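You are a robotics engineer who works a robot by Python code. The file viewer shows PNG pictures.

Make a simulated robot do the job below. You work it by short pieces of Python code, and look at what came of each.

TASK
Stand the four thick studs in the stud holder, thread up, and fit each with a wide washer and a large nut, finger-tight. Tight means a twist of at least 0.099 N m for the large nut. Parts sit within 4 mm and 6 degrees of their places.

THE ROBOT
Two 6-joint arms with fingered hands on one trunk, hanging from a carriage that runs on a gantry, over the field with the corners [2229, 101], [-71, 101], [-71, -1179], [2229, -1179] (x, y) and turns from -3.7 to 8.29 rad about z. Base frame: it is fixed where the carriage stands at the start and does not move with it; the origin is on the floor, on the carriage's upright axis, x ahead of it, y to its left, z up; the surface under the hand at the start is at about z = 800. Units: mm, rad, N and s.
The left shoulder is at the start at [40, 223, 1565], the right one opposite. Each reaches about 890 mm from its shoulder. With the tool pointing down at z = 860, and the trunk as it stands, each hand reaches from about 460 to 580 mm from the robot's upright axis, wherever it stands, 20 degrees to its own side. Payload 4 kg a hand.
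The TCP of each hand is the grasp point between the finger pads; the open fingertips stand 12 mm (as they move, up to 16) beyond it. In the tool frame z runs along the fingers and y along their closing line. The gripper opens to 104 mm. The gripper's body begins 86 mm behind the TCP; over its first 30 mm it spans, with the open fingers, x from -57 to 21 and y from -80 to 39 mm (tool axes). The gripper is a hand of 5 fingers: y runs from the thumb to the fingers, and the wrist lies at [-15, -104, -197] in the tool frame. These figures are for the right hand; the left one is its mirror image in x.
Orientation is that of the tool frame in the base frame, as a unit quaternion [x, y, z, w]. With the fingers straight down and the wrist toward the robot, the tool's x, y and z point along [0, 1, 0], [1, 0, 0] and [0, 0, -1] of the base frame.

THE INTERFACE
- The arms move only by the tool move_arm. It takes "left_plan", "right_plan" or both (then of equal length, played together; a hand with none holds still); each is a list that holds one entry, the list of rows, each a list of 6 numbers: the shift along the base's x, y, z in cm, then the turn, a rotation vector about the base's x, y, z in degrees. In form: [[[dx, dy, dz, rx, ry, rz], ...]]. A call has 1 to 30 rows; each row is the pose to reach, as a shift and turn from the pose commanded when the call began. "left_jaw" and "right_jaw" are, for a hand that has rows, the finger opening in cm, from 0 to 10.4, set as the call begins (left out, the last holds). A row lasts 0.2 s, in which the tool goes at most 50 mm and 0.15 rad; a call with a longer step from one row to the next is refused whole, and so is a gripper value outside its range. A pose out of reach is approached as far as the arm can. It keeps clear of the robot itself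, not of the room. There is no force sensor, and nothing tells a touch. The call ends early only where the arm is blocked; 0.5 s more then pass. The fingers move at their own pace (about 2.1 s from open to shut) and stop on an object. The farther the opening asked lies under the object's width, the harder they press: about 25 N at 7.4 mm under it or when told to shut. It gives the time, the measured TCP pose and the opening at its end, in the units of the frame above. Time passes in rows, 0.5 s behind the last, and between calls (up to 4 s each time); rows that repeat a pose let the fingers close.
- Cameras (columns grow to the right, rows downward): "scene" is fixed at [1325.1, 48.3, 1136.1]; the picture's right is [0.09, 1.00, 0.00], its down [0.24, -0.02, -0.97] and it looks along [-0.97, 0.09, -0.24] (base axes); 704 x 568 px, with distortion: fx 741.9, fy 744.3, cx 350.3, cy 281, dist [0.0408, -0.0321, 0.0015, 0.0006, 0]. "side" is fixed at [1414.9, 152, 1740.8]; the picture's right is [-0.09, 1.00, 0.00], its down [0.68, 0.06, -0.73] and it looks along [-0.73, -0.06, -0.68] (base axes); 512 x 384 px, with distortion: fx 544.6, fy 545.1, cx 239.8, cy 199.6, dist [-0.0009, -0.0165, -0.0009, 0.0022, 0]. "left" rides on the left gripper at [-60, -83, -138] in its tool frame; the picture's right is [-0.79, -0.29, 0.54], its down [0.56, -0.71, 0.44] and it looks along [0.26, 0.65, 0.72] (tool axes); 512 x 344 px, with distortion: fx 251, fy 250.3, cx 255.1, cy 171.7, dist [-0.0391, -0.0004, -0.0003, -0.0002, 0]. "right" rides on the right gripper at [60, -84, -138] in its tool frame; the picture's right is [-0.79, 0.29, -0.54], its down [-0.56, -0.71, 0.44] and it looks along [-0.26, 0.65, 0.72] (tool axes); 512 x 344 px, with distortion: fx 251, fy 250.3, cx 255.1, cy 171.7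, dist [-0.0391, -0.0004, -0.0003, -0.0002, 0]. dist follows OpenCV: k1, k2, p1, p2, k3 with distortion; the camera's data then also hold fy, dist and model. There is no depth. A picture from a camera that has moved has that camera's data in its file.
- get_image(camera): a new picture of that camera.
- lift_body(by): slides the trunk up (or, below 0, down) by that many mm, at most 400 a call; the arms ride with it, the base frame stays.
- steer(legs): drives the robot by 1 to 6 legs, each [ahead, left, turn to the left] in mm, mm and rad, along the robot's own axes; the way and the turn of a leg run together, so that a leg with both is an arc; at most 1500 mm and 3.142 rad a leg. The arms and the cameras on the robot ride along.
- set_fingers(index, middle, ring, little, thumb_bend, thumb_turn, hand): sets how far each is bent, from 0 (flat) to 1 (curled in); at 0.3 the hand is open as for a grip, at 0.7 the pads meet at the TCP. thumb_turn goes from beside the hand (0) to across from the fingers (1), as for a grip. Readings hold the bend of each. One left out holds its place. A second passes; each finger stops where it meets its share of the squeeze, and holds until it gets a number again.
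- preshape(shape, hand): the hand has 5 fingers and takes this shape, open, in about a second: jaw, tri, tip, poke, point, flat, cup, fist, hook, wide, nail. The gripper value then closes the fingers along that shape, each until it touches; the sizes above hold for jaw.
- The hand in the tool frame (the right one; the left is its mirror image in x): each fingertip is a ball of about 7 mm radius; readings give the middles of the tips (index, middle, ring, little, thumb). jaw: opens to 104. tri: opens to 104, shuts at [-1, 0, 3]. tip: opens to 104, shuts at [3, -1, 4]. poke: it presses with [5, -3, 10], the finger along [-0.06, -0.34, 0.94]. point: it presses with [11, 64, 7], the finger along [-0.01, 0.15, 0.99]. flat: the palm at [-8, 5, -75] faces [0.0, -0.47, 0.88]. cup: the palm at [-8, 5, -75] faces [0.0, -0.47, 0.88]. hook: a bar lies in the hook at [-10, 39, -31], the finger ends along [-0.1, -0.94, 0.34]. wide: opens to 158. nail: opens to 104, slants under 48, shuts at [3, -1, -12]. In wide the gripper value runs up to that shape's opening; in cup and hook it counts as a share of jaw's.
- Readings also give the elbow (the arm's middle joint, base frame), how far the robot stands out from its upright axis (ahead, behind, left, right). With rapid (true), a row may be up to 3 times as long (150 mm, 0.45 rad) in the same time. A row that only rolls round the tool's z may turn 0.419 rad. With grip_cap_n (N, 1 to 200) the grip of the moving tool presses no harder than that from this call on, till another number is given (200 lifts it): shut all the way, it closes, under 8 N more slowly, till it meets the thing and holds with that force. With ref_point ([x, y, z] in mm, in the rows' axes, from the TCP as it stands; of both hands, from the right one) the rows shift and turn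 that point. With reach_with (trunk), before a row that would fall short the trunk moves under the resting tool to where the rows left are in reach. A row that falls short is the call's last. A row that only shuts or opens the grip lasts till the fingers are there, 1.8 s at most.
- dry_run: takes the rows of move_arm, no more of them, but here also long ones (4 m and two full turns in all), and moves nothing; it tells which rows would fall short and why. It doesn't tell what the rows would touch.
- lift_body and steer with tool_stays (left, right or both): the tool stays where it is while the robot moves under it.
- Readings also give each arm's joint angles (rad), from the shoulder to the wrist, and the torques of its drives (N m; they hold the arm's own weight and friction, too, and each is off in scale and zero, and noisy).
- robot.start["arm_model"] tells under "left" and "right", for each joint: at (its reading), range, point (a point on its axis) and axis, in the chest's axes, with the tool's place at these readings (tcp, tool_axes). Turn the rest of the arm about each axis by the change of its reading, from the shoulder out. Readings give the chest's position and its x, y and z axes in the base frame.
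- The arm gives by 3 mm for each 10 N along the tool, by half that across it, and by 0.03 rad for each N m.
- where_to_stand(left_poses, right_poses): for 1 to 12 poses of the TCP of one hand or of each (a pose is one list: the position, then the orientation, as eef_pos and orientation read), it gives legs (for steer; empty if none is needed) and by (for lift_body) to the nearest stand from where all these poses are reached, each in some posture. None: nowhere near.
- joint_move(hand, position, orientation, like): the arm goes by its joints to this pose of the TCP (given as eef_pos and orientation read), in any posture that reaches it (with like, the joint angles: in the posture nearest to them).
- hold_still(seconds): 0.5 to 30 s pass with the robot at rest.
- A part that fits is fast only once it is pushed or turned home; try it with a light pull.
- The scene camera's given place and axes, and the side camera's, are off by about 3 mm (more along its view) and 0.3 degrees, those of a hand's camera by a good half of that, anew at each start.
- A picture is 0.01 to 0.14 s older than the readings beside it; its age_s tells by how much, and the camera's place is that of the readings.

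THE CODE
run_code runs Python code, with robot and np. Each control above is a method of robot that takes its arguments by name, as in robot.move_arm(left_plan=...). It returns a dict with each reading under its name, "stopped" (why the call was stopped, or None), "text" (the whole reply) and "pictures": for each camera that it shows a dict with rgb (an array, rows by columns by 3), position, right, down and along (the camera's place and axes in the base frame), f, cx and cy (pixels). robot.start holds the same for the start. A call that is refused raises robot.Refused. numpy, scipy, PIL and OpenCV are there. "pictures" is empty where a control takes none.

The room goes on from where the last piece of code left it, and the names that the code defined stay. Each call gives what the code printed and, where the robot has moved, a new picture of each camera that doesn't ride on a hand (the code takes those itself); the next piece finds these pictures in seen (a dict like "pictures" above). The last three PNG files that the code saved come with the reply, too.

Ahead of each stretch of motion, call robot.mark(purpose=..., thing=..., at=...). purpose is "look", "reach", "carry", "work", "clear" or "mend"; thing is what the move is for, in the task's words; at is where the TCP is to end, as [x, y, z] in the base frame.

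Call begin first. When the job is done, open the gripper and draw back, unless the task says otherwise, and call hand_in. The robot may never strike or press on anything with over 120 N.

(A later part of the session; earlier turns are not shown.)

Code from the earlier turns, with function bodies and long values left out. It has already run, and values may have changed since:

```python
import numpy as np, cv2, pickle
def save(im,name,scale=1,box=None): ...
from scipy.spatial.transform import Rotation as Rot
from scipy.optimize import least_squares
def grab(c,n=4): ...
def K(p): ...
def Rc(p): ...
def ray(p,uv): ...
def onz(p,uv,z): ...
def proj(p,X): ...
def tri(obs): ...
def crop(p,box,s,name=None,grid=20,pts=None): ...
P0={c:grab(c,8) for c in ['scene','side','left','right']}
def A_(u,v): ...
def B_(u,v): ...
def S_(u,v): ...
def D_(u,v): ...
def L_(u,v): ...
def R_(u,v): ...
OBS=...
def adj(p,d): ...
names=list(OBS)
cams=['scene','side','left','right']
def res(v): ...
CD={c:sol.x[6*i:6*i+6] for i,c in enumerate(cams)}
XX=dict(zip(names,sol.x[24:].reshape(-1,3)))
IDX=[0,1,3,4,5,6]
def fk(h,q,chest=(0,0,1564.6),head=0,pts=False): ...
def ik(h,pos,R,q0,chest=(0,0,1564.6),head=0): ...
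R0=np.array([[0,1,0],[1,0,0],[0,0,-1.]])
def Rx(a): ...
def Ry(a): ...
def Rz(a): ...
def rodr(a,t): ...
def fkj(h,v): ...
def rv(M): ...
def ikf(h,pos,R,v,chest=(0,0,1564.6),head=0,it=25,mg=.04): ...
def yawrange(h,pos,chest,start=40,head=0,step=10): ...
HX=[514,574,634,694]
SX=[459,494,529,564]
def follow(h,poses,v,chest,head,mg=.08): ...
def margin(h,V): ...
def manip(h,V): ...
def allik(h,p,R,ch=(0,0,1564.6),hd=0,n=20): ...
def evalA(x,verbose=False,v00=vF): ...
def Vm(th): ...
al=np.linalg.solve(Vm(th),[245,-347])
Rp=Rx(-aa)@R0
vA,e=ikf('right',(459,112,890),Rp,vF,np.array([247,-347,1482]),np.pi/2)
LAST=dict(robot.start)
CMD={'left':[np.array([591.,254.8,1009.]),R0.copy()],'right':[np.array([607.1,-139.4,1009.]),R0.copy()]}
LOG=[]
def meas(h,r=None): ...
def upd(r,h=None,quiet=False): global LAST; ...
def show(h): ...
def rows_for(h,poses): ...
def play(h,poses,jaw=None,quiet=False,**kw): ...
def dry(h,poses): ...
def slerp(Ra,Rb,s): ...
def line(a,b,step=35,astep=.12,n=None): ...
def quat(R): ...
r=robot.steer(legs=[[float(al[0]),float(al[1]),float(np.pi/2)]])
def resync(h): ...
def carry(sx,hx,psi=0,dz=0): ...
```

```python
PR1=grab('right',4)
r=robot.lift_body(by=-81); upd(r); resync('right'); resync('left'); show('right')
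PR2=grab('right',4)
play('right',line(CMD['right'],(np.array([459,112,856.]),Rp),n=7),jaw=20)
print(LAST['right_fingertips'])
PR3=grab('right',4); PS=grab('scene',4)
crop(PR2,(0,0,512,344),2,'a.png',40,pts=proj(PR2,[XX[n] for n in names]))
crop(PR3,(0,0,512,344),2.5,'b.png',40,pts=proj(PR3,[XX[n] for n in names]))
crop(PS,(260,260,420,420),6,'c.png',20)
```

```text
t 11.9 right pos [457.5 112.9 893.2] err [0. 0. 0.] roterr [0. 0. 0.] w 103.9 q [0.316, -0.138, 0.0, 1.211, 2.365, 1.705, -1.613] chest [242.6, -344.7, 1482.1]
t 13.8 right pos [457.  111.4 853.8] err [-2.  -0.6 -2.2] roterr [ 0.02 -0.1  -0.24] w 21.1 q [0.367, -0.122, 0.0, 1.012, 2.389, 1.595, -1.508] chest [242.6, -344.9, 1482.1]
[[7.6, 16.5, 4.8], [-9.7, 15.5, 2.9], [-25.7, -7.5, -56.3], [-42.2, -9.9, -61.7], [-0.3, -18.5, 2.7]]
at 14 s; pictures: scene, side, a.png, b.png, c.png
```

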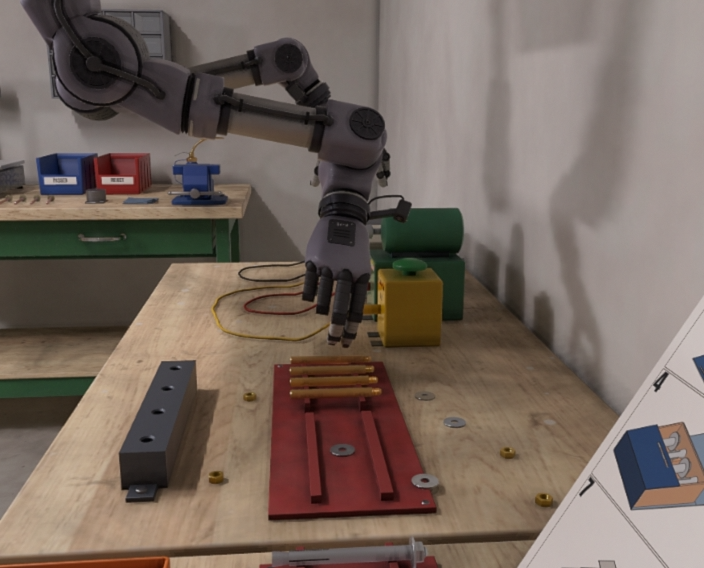

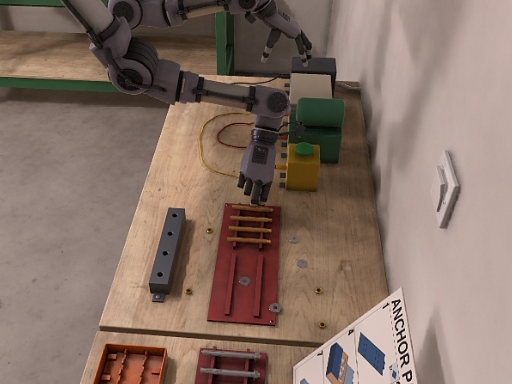

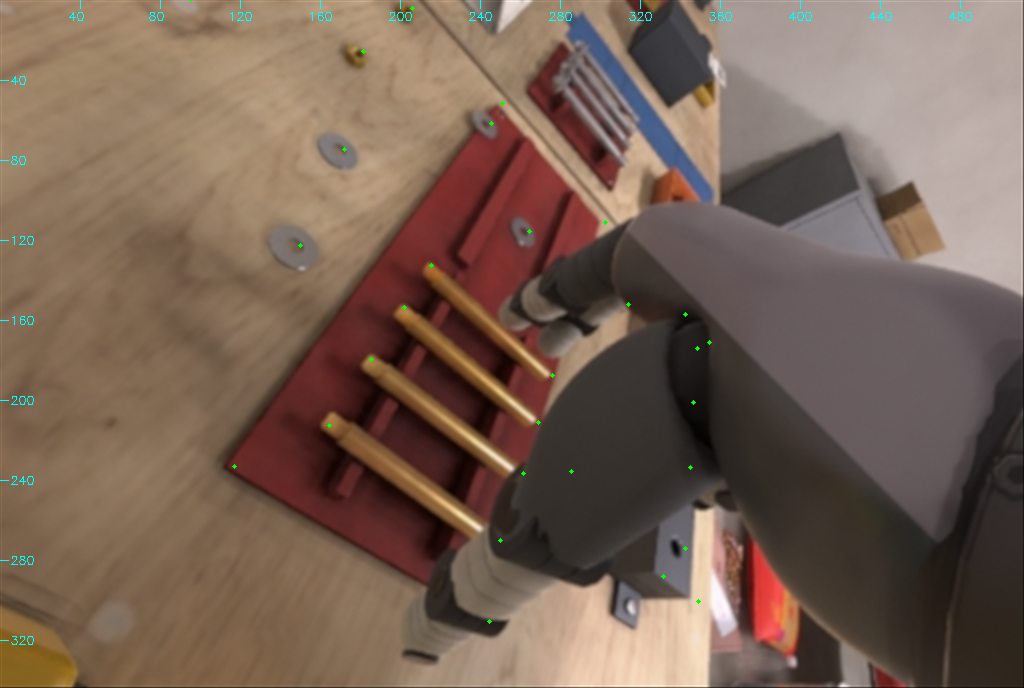

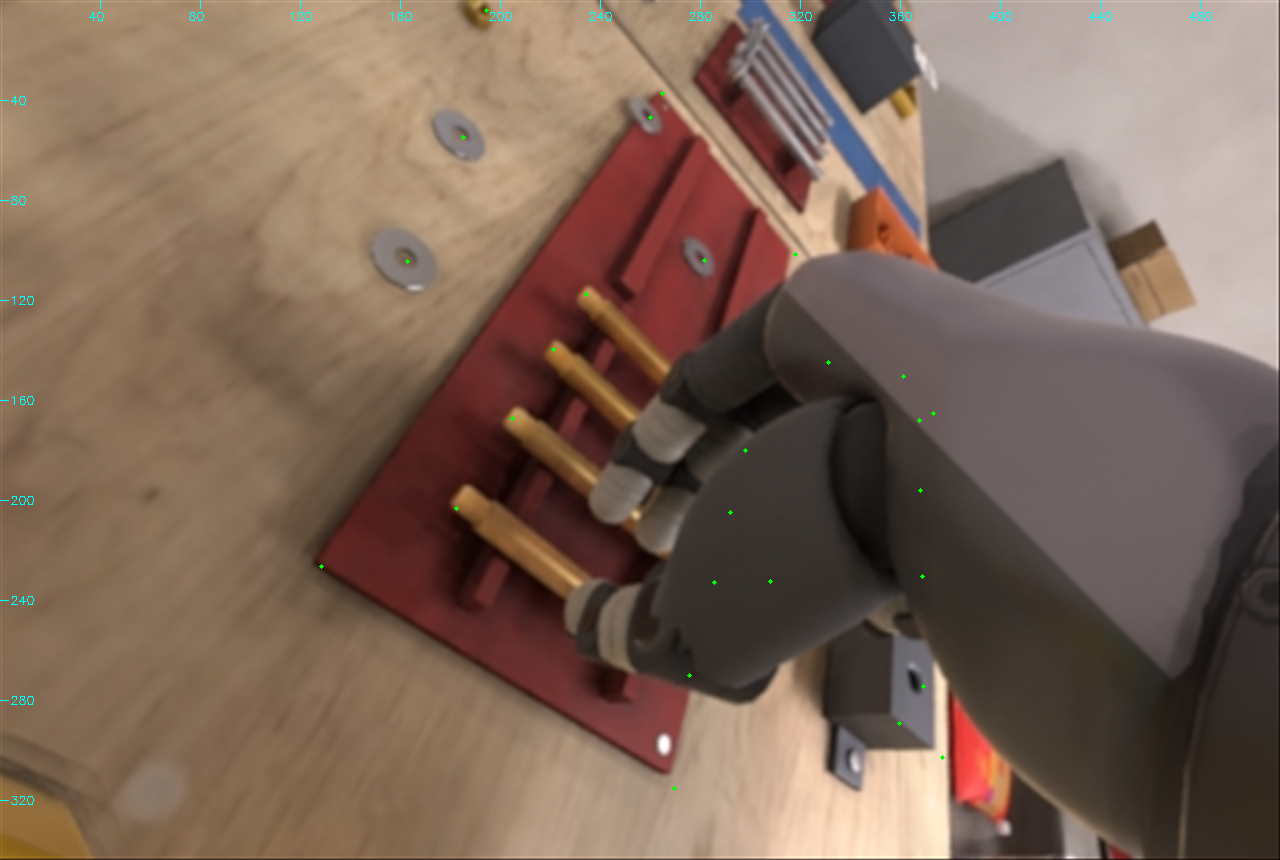

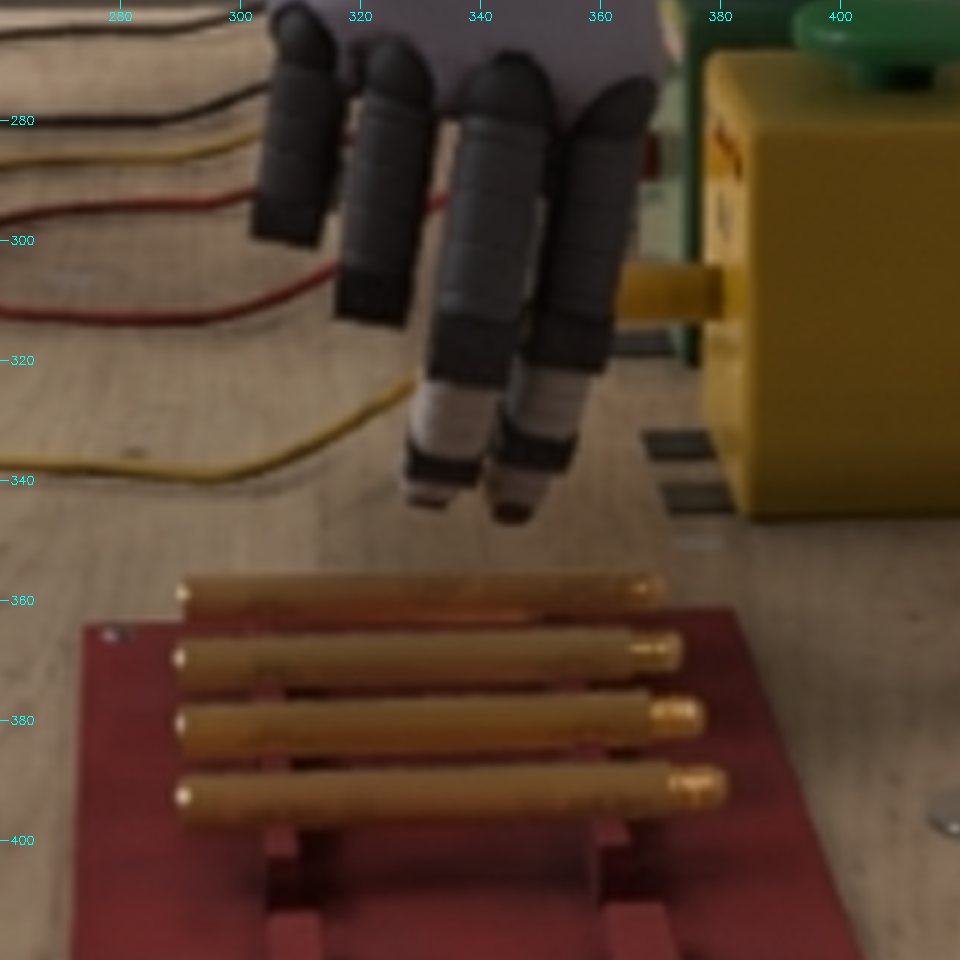

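```python
def fkread(h,r):
    q=np.array(r[h+'_joint angles'])[IDX]; p,R,_,_=fkj(h,q); H=np.array(r['chest axes']).T
    return H@p+r['chest position'],H@R
for r in [robot.start]+LOG:
    p,R=fkread('right',r); pm,Rm=meas('right',r); print(r['t'],pm-p,np.degrees(rv(Rm@R.T)),r['robot x, y, heading'],r['chest position'])
for p,r in ((P0['right'],robot.start),(PR1,LOG[-3]),(PR2,LOG[-2]),(PR3,LOG[-1])):
    pm,Rm=meas('right',r); print(Rm.T@(p['position']-pm),(Rc(p)@Rm).ravel()*100)
crop(PR3,(110,20,340,320),4,'a.png',20)
crop(PR2,(100,0,360,320),4,'b.png',20)
crop(PR1,(60,20,360,344),4,'c.png',20)
```

```text
0.0 [ 0.1  -0.77 -0.77] [0.02 0.03 0.04] [1.9, -0.0, 0.0] [-0.4, 0.3, 1564.6]
1.3 [ 0.14 -0.83 -0.72] [0.02 0.04 0.04] [1.9, -0.0, 0.0] [-0.3, 0.4, 1564.6]
5.2 [-0.44 -0.01 -0.13] [-0.02  0.18 -0.06] [1.9, -0.0, 0.0] [-0.4, 0.4, 1564.6]
6.1 [ 0.19 -0.76  0.5 ] [-0.02  0.05 -0.17] [1.9, -0.0, 0.0] [-0.4, 0.3, 1564.6]
10.4 [0.73 0.37 1.75] [-0.07  0.09 -0.  ] [241.6, -349.3, 1.564] [241.4, -345.7, 1563.3]
11.9 [0.77 0.13 2.44] [ 0.02  0.07 -0.03] [241.9, -349.3, 1.564] [242.6, -344.7, 1482.1]
13.8 [-1.4  -1.59  0.06] [-0.24  0.08  0.03] [241.9, -349.3, 1.564] [242.6, -344.9, 1482.1]
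[  60.7  -83.3 -139.6] [-78.85  28.77 -54.36 -55.85 -70.52  43.69 -25.77  64.81  71.67]
[  59.17  -85.6  -138.77] [-78.96  28.71 -54.23 -55.77 -70.44  43.9  -25.59  64.91  71.64]
[  60.58  -85.81 -137.08] [-78.98  28.77 -54.17 -55.67 -70.69  43.62 -25.75  64.61  71.85]
[  59.9   -82.82 -140.04] [-79.01  28.74 -54.13 -55.71 -70.51  43.88 -25.56  64.83  71.72]
at 14 s; pictures: a.png, b.png, c.png
```

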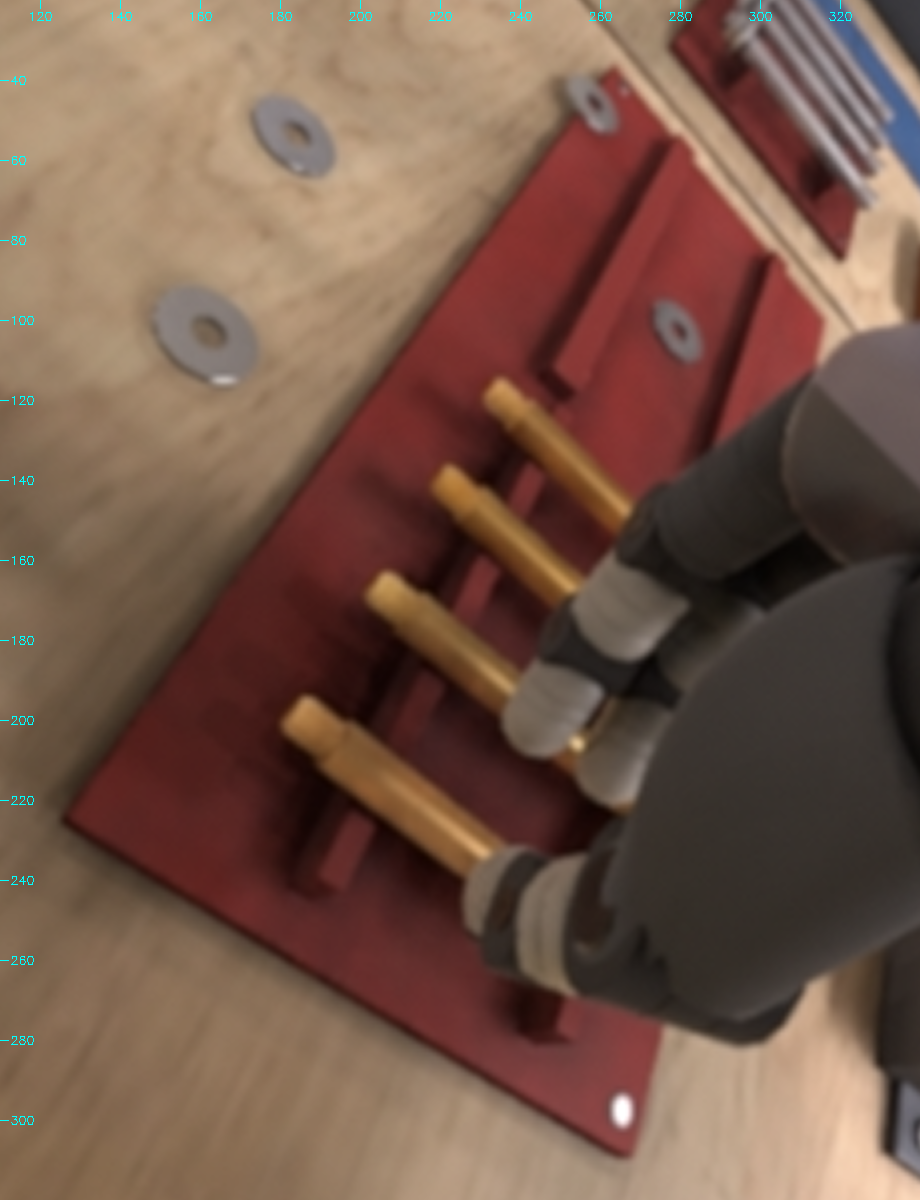

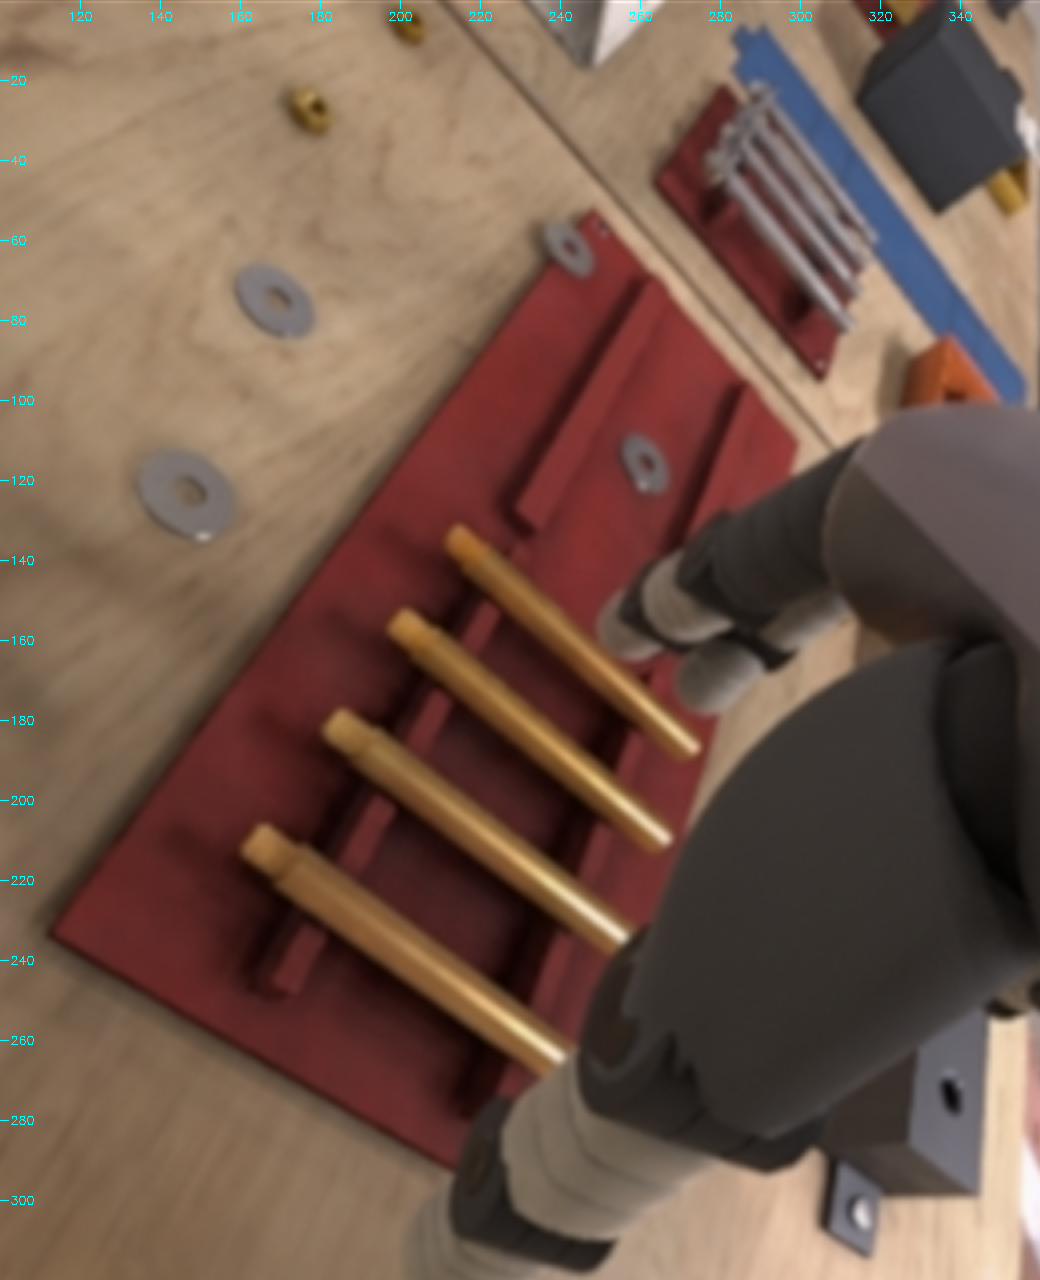

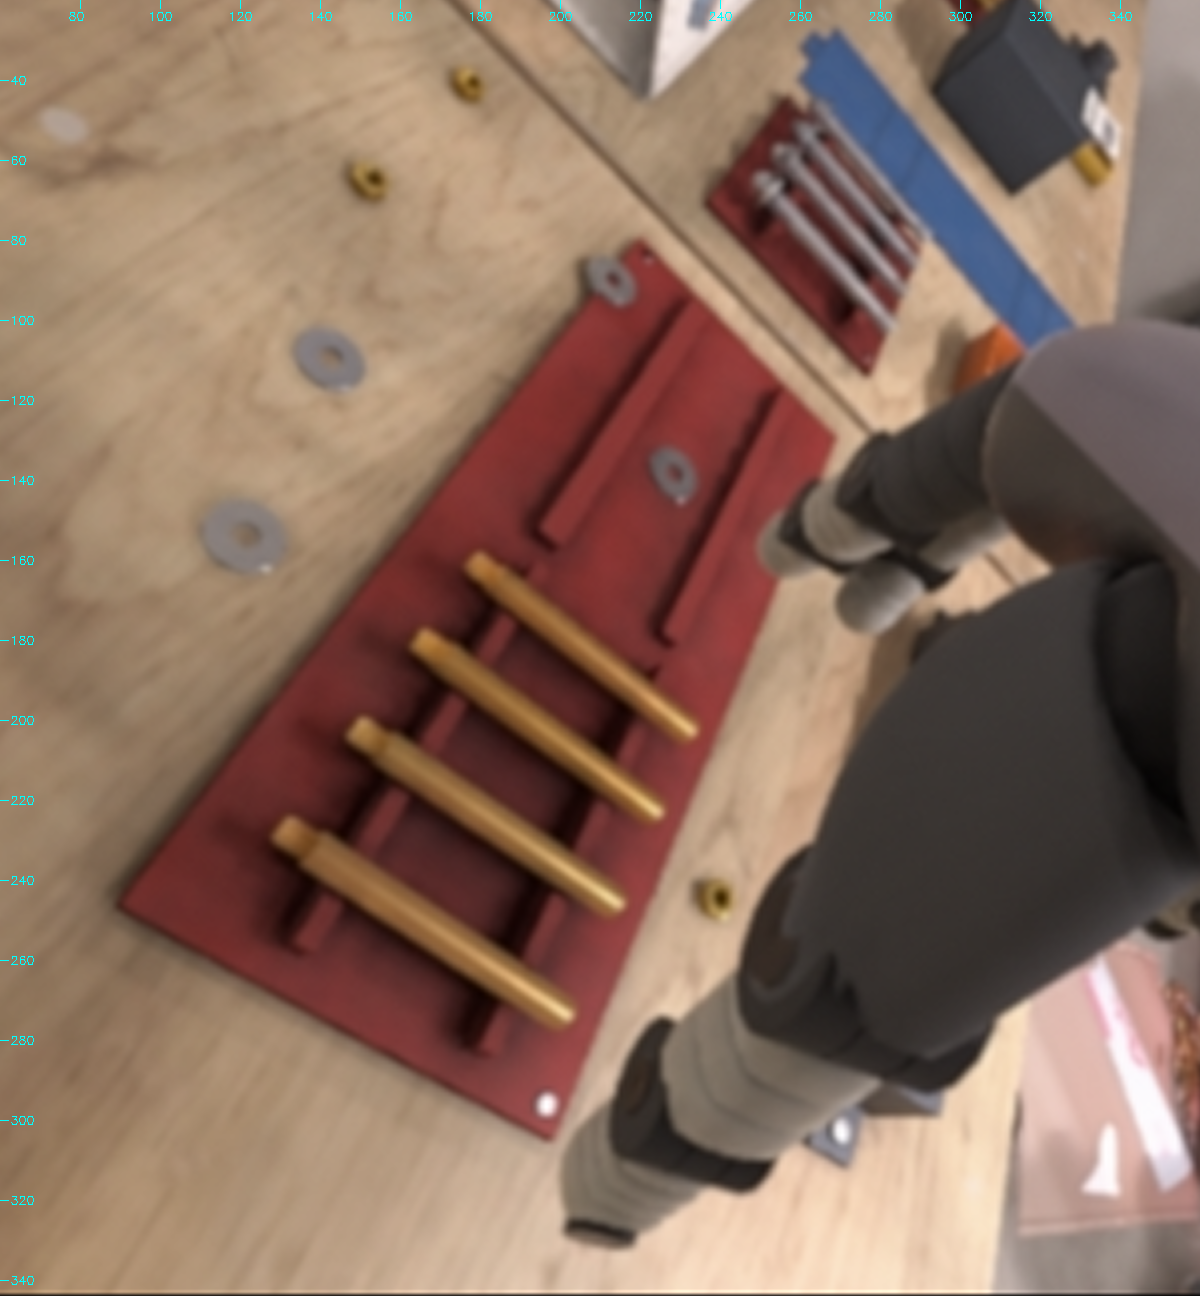

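```python
MOUNT={'right':(np.array([60,-84,-138.]),np.array([[-78.95,28.75,-54.22],[-55.75,-70.54,43.77],[-25.67,64.8,71.72]])/100)}
Mx=np.diag([-1,1,1.])
MOUNT['left']=(Mx@MOUNT['right'][0],np.diag([-1,1,1.])@MOUNT['right'][1]@Mx)
for h in MOUNT:
    u,s,vt=np.linalg.svd(MOUNT[h][1]);MOUNT[h]=(MOUNT[h][0],u@vt)
def tool_from_cam(p):
    t,Rm=MOUNT[p['name']]; R=Rc(p).T@Rm; return np.array(p['position'])-R@t,R
def toolprior(p,r):
    h=p['name']; c=[tool_from_cam(p),meas(h,r),fkread(h,r)]
    return np.mean([x[0] for x in c],0),Rot.from_matrix([x[1] for x in c]).mean().as_matrix()
def handcam(p,pose,d):
    t,Rm=MOUNT[p['name']]; q=dict(p); q['position']=pose[0]+pose[1]@t; q['right'],q['down'],q['along']=Rm@pose[1].T
    return adj(q,d)
IM={'scene':P0['scene'],'side':P0['side'],'left':P0['left'],'right':P0['right'],'R1':PR1,'R2':PR2,'R3':PR3}
TP={'left':toolprior(P0['left'],robot.start),'right':toolprior(P0['right'],robot.start),'R1':toolprior(PR1,LOG[-3]),'R2':toolprior(PR2,LOG[-2]),'R3':toolprior(PR3,LOG[-1])}
def addobs(im,o,s,d):
    for n,(u,v) in d.items(): OBS.setdefault(n,[]).append((im,(o[0]+u/s,o[1]+v/s)))
addobs('R3',(110,20),4,dict(W3=(295,135),W4=(206,333),W2=(595,103),W1=(679,331),p2=(614,66),p1=(824,318),p4=(64,820),p3=(631,1157),S1t=(296,711),S2t=(379,586),S3t=(443,477),S4t=(494,390)))
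addobs('R2',(100,0),4,dict(W3=(276,299),W4=(188,492),W2=(569,249),W1=(645,463),p2=(592,209),p1=(800,440),p4=(49,933),S1t=(255,840),S2t=(336,723),S3t=(399,622),S4t=(455,536),S4b=(691,752),S3b=(663,842),N3=(316,109),H1=(951,1093),c1=(978,1194),c2=(906,1193)))
addobs('R1',(60,20),4,dict(W3=(330,357),W4=(245,535),W2=(610,279),W1=(674,474),p2=(637,239),p1=(836,437),p4=(118,905),p3=(552,1139),S1t=(283,829),S2t=(357,728),S3t=(420,638),S4t=(474,562),S1b=(568,1018),S2b=(619,908),S3b=(658,813),S4b=(692,733),N2=(720,897),N3=(373,178),N4=(473,83),spot=(64,124)))
tips3=np.array(LOG[-1]['right_fingertips'])
TOBS=[('R3',tips3[0],(245.3,199.5),1.),('R3',tips3[1],(263.8,212.5),1.2),('R3',tips3[4],(236.5,244.5),1.5)]
def fproj(c,X):
    Xc=(np.atleast_2d(X)-c['position'])@np.array([c['right'],c['down'],c['along']]).T
    x=Xc[:,0]/Xc[:,2];y=Xc[:,1]/Xc[:,2];k1,k2,p1,p2,k3=c['dist'];r2=x*x+y*y;f=1+k1*r2+k2*r2*r2
    return np.c_[c['f']*(x*f+2*p1*x*y+p2*(r2+2*x*x))+c['cx'],c['fy']*(y*f+p1*(r2+2*y*y)+2*p2*x*y)+c['cy']]
def bundle():
    global XX,CD,CAM,TPOSE
    names=[n for n in OBS if len(OBS[n])>1]; hk=list(TP)
    by={k:([i for i,n in enumerate(names) for c,u in OBS[n] if c==k],np.array([u for n in names for c,u in OBS[n] if c==k])) for k in IM}
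    def build(v):
        cd={c:v[6*i:6*i+6] for i,c in enumerate(cams)};C={};T={}
        for k in IM:
            if k in TP:
                d=v[24+6*hk.index(k):][:6]; T[k]=(TP[k][0]+d[:3],Rot.from_rotvec(np.radians(d[3:])).as_matrix()@TP[k][1])
                C[k]=handcam(IM[k],T[k],cd[IM[k]['name']])
            else: C[k]=adj(IM[k],cd[IM[k]['name']])
        return cd,C,T,v[24+6*len(hk):].reshape(-1,3)
    def res(v):
        cd,C,T,X=build(v);r=[]
        for k in IM:
            if len(by[k][0]): r.append(((fproj(C[k],X[by[k][0]])-by[k][1])/.4).ravel())
        for k,tp,u,sg in TOBS: r.append((fproj(C[k],T[k][0]+T[k][1]@tp)[0]-u)/sg)
        for i,c in enumerate(cams):
            k=1 if i<2 else .6
            r.append(cd[c]/(k*np.array([2,2,3.5,.2,.2,.2])))
        r.append((v[24:24+6*len(hk)].reshape(-1,6)/[.8,.8,.8,.12,.12,.12]).ravel())
        return np.concatenate(r)
    X0=np.array([XX[n] if n in XX else tri([(IM[c],np.array(u)) for c,u in OBS[n]])[0] for n in names])
    s=least_squares(res,np.r_[np.zeros(24+6*len(hk)),X0.ravel()],loss='soft_l1',f_scale=2)
    CD,CAM,TPOSE,X=build(s.x); XX=dict(zip(names,X))
    print('rms',np.std(s.fun)); print(CD); print(dict(zip(hk,s.x[24:24+6*len(hk)].reshape(-1,6))))
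    for k,tp,u,sg in TOBS: print(k,fproj(CAM[k],TPOSE[k][0]+TPOSE[k][1]@tp)[0]-u)
bundle()
for n in XX: print(n,XX[n])
print(TPOSE['R3'][0],CMD['right'][0], np.degrees(rv(TPOSE['R3'][1]@CMD['right'][1].T)))
tw=TPOSE['R3'][0]+tips3@TPOSE['R3'][1].T
crop(PS,(300,300,380,380),10,'a.png',20,pts=fproj(CAM['scene'],tw))
```

```text
rms 0.7408532430053214
{'scene': array([ 0.76, -0.46, -2.18, -0.01, -0.07, -0.3 ]), 'side': array([-0.24,  0.49, -1.61,  0.03,  0.09, -0.07]), 'left': array([ 0.57, -0.07,  1.44, -0.07, -0.03, -0.04]), 'right': array([ 0.01,  0.23, -2.68, -0.13,  0.23,  0.05])}
{'left': array([ 0.08, -0.16, -0.27,  0.03,  0.02,  0.09]), 'right': array([ 0.02,  0.65, -0.18, -0.01,  0.01,  0.1 ]), 'R1': array([ 0.  ,  0.24,  0.02, -0.07, -0.05, -0.11]), 'R2': array([-0.07, -0.28,  0.25, -0.  , -0.1 , -0.07]), 'R3': array([-0.25, -0.51,  0.08, -0.02,  0.06, -0.1 ])}
R3 [-1.   -0.29]
R3 [ 0.05 -0.92]
R3 [2.39 1.92]
H1 [513.77 -80.35 836.63]
H2 [573.88 -80.1  836.83]
H3 [633.76 -80.2  836.52]
H4 [693.72 -80.09 836.47]
c1 [489.84 -99.93 836.19]
c2 [476.35 -63.43 832.57]
c3 [718.38 -99.53 836.31]
c4 [718.16 -60.33 836.33]
p1 [777.86  30.36 805.84]
p2 [776.83 169.18 805.74]
p3 [429.28  30.28 805.94]
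p4 [428.62 169.62 806.08]
W1 [672.94  98.63 808.48]
W2 [736.99 167.19 808.45]
W3 [606.31 223.66 802.46]
W4 [533.31 205.14 802.47]
N1 [708.09 -18.57 806.87]
N2 [525.88   3.13 806.97]
N3 [681.59 257.83 807.08]
N4 [768.36 263.77 806.74]
S4t [564.4  148.8  822.23]
S4b [564.56  49.26 821.75]
S3t [529.53 148.88 822.34]
S3b [529.87  49.23 821.64]
S2t [494.53 148.81 822.26]
S2b [494.02  49.07 821.83]
S1t [460.38 149.88 822.42]
S1b [456.73  50.19 821.61]
spot [610.51 325.58 801.06]
[457.64 111.56 854.51] [459. 112. 856.] [ 0.11 -0.07 -0.34]
at 14 s; pictures: a.png
```

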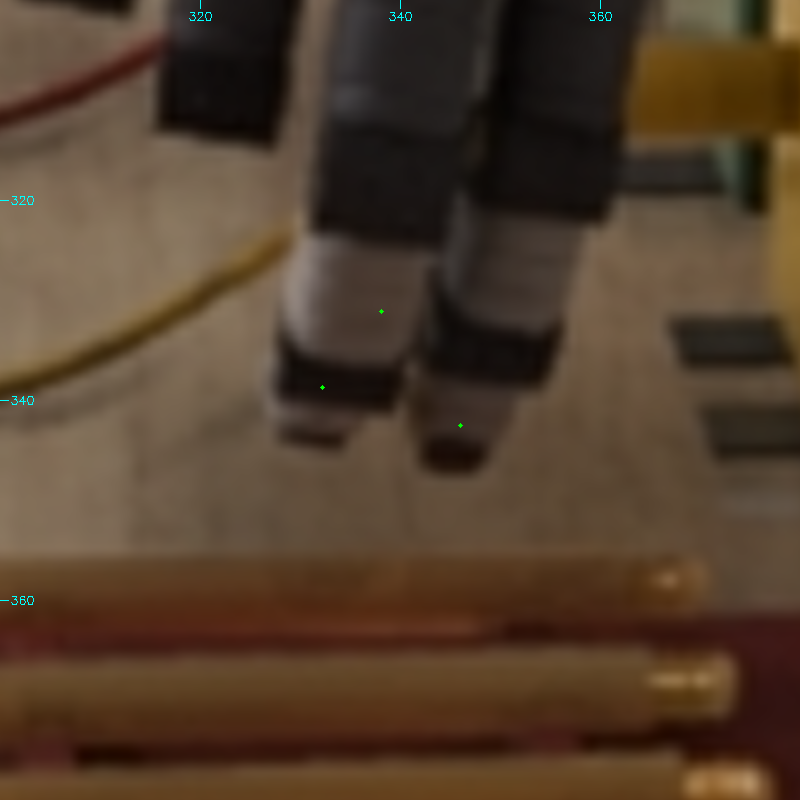

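```python
OBS['c2']=OBS['c2'][:2]; bundle()
CMD['right']=[TPOSE['R3'][0].copy(),TPOSE['R3'][1].copy()]
aa=5; Rp=Rx(-aa)@R0
for i,psi in enumerate((15,0,0,0)): print(dry('right',carry(SX[i],HX[i],psi,0)).split('\n')[0])
Rg=Rz(-2)@Rp; pg=np.array([459.6,111,824.6])
robot.mark(purpose='reach',thing='first thick stud',at=pg.tolist())
play('right',[(pg+[0,0,18],Rg),(pg+[0,0,7],Rg),(pg,Rg)])
play('right',[(pg,Rg)],jaw=0)
print(LAST['right_fingertips'],LAST['right_bend'])
PR4=grab('right',3); PS=grab('scene',3)
crop(PR4,(130,100,340,320),4,'a.png',20)
crop(PS,(280,300,400,400),8,'b.png',20)
```

```text
rms 0.6080611567890851
{'scene': array([ 0.64, -0.46, -2.21, -0.03, -0.07, -0.31]), 'side': array([-0.41,  0.29, -1.33,  0.01,  0.1 , -0.09]), 'left': array([ 0.6 , -0.06,  1.57, -0.07, -0.02, -0.04]), 'right': array([-0.01,  0.14, -2.77, -0.15,  0.24,  0.03])}
{'left': array([ 0.08, -0.16, -0.29,  0.03,  0.03,  0.09]), 'right': array([ 0.13,  0.63, -0.2 , -0.02, -0.  ,  0.11]), 'R1': array([ 0.05,  0.26, -0.06, -0.07, -0.06, -0.11]), 'R2': array([-0.18, -0.22,  0.48, -0.03, -0.06, -0.08]), 'R3': array([-0.27, -0.53, -0.04, -0.02,  0.06, -0.1 ])}
R3 [-0.98 -0.28]
R3 [ 0.04 -0.91]
R3 [2.39 1.92]
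every row is in reach
every row is in reach
every row is in reach
every row is in reach
t 14.9 right pos [459.9 111.2 825.6] err [0.3 0.2 1. ] roterr [-0.03 -0.25  0.06] w 20.8 q [0.365, -0.113, 0.0, 0.92, 2.391, 1.475, -1.377] chest [242.6, -344.8, 1482.2]
t 16.7 right pos [459.3 111.1 824. ] err [-0.3  0.1 -0.6] roterr [-0.11  0.01  0.21] w 5.2 q [0.365, -0.112, 0.0, 0.916, 2.396, 1.471, -1.377] chest [242.5, -344.9, 1482.1]
[[6.2, 9.4, 4.3], [-9.8, 10.2, 3.1], [-26.4, -7.0, -62.5], [-41.8, -9.8, -67.0], [-0.6, -9.0, 1.8]] [0.69, 0.69, 1.0, 1.0, 0.68, 1.0]
at 17 s; pictures: scene, side, a.png, b.png
```

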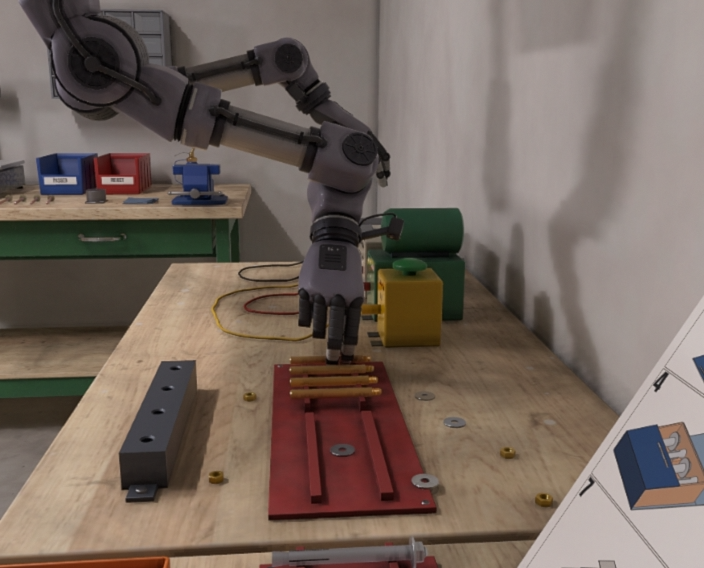

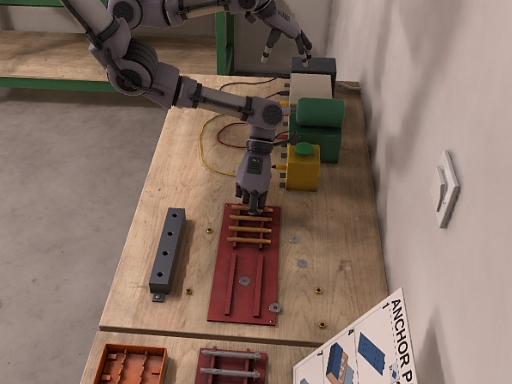

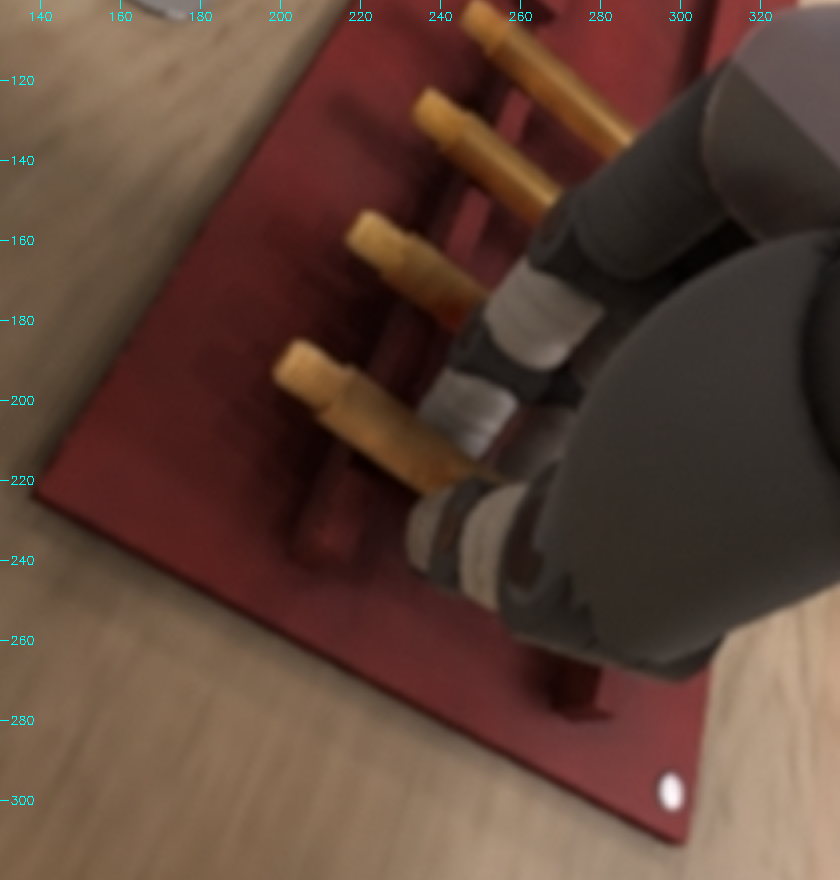

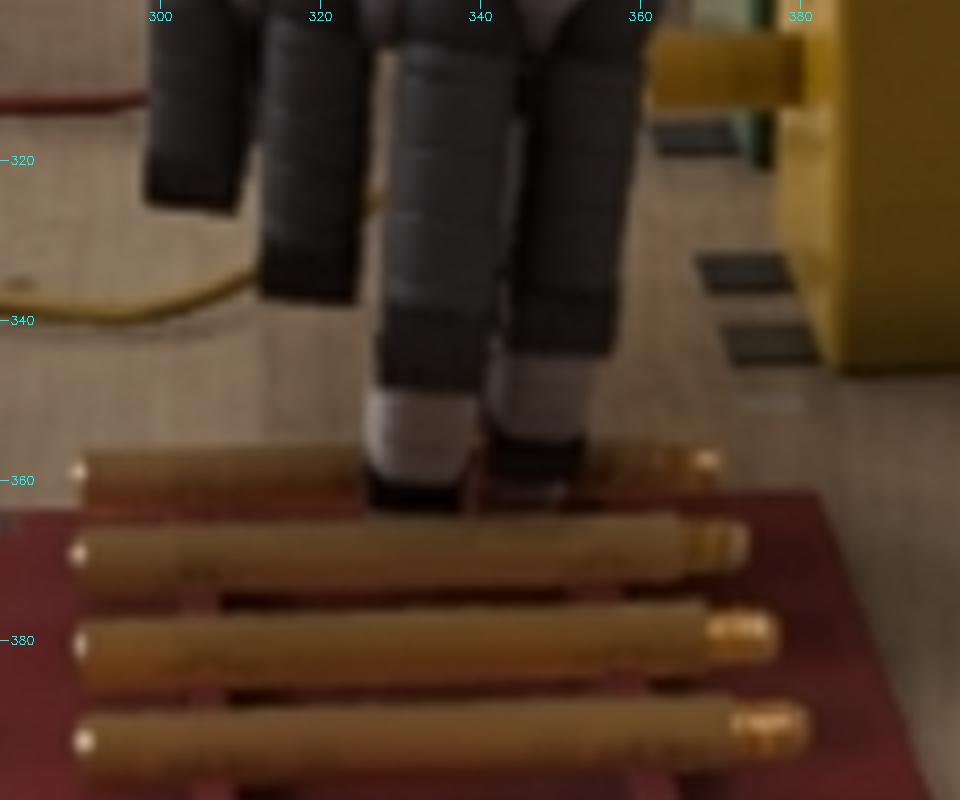

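```python
def bez(P,s):
    P=[np.array(p,float) for p in P]
    while len(P)>1: P=[a+(b-a)*s for a,b in zip(P[:-1],P[1:])]
    return P[0]
def sst(s,a=0,b=1):
    s=np.clip((s-a)/(b-a),0,1); return s*s*(3-2*s)
def resample(f,step=40,astep=.13,ease=True,N=400,nmin=1):
    S=np.linspace(0,1,N);Q=[f(s) for s in S]
    c=np.r_[0,np.cumsum([np.hypot(np.linalg.norm(b[0]-a[0])/step,np.linalg.norm(rv(b[1]@a[1].T))/astep) for a,b in zip(Q[:-1],Q[1:])])]
    L=c[-1]
    n=max(nmin,int(np.ceil(L+(1.6 if ease and L>1.5 else 0))))
    w=np.ones(n)
    if ease and L>1.5: w[0]=.45;w[-1]=.35; w[1]=min(w[1],.85); w[-2]=min(w[-2],.75)
    t=np.cumsum(w)/w.sum()*L
    return [f(float(np.interp(x,c,S))) for x in t]
def curve(a,b,mids,r0=0,r1=1,**kw):
    return resample(lambda s:(bez([a[0]]+list(mids)+[b[0]],s),slerp(a[1],b[1],sst(s,r0,r1))),**kw)
Rh=Rz(15)@Rx(90)@Rp
H1=XX['H1']; ph=np.array([H1[0],H1[1],911.])-Rh@np.array([0,0.3,3.0])*[1,1,0]
a=CMD['right']
path=curve(a,(ph,Rh),[a[0]+[0,0,70],a[0]+[0,0,100],ph+[-10,60,35],ph+[0,0,25]],.12,.92)
bt=Rg.T@np.array([-2.2,-61,-3])
for p,R in path: print(p,p+R@bt)
print(len(path),dry('right',path).split('\n')[0])
```

```text
[459.66 110.82 841.97] [457.46  49.82 838.97]
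[461.22 106.03 873.07] [459.15  45.08 869.14]
[464.56  95.6  891.71] [463.32  35.33 881.68]
[468.02  84.6  902.23] [467.61  25.82 885.5 ]
[471.58  73.13 909.73] [471.89  16.66 886.38]
[475.22  61.25 915.52] [476.13   7.84 885.82]
[478.93  48.99 920.14] [480.29  -0.62 884.48]
[482.68  36.38 923.87] [484.35  -8.77 882.71]
[486.48  23.45 926.84] [488.3  -16.64 880.75]
[490.3   10.2  929.15] [492.13 -24.3  878.74]
[494.13  -3.35 930.81] [495.82 -31.83 876.76]
[497.98 -17.25 931.78] [499.38 -39.35 874.82]
[501.84 -31.55 931.97] [502.8  -47.01 872.85]
[505.71 -46.42 931.1 ] [506.1  -55.1  870.61]
[509.67 -62.4  928.36] [509.38 -64.32 867.28]
[513.03 -77.14 922.03] [512.21 -74.48 860.98]
[514.28 -83.42 911.  ] [513.44 -80.54 849.96]
17 every row is in reach
at 17 s; pictures: scene, side
```

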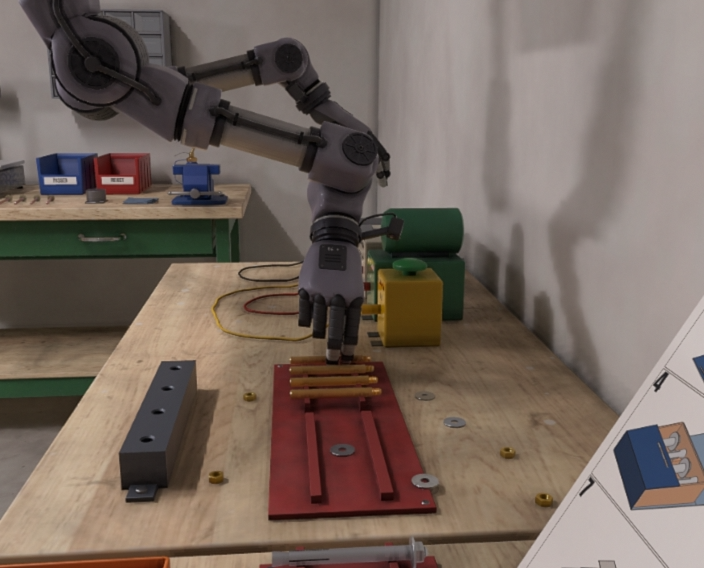

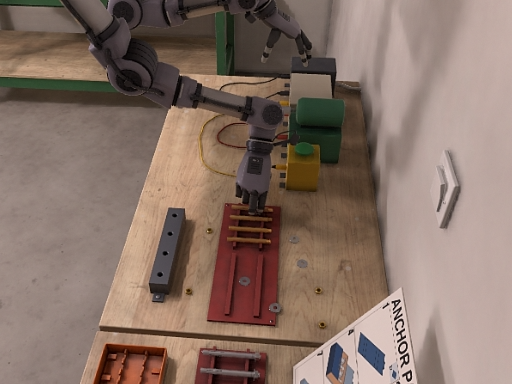

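```python
robot.mark(purpose='carry',thing='first thick stud',at=[float(ph[0]),float(ph[1]),876.])
play('right',path)
print(LAST['right_fingertips'])
PR5=grab('right',3); PS=grab('scene',3); PD=grab('side',3)
crop(PR5,(0,0,512,344),2.4,'a.png',40)
crop(PS,(110,250,250,400),7,'b.png',10)
crop(PD,(130,150,220,240),10,'c.png',10)
```

```text
t 20.6 right pos [512.8 -83.3 911.8] err [-1.48  0.12  0.8 ] roterr [-0.   -0.21  0.02] w 5.1 q [-0.585, -0.122, 0.0, 1.344, 0.44, 0.826, 1.121] chest [242.5, -344.9, 1482.1]
[[6.0, 8.8, 2.8], [-10.0, 9.1, 2.7], [-26.5, -4.1, -66.0], [-43.3, -7.2, -71.4], [0.3, -9.0, 1.8]]
at 21 s; pictures: scene, side, a.png, b.png, c.png
```

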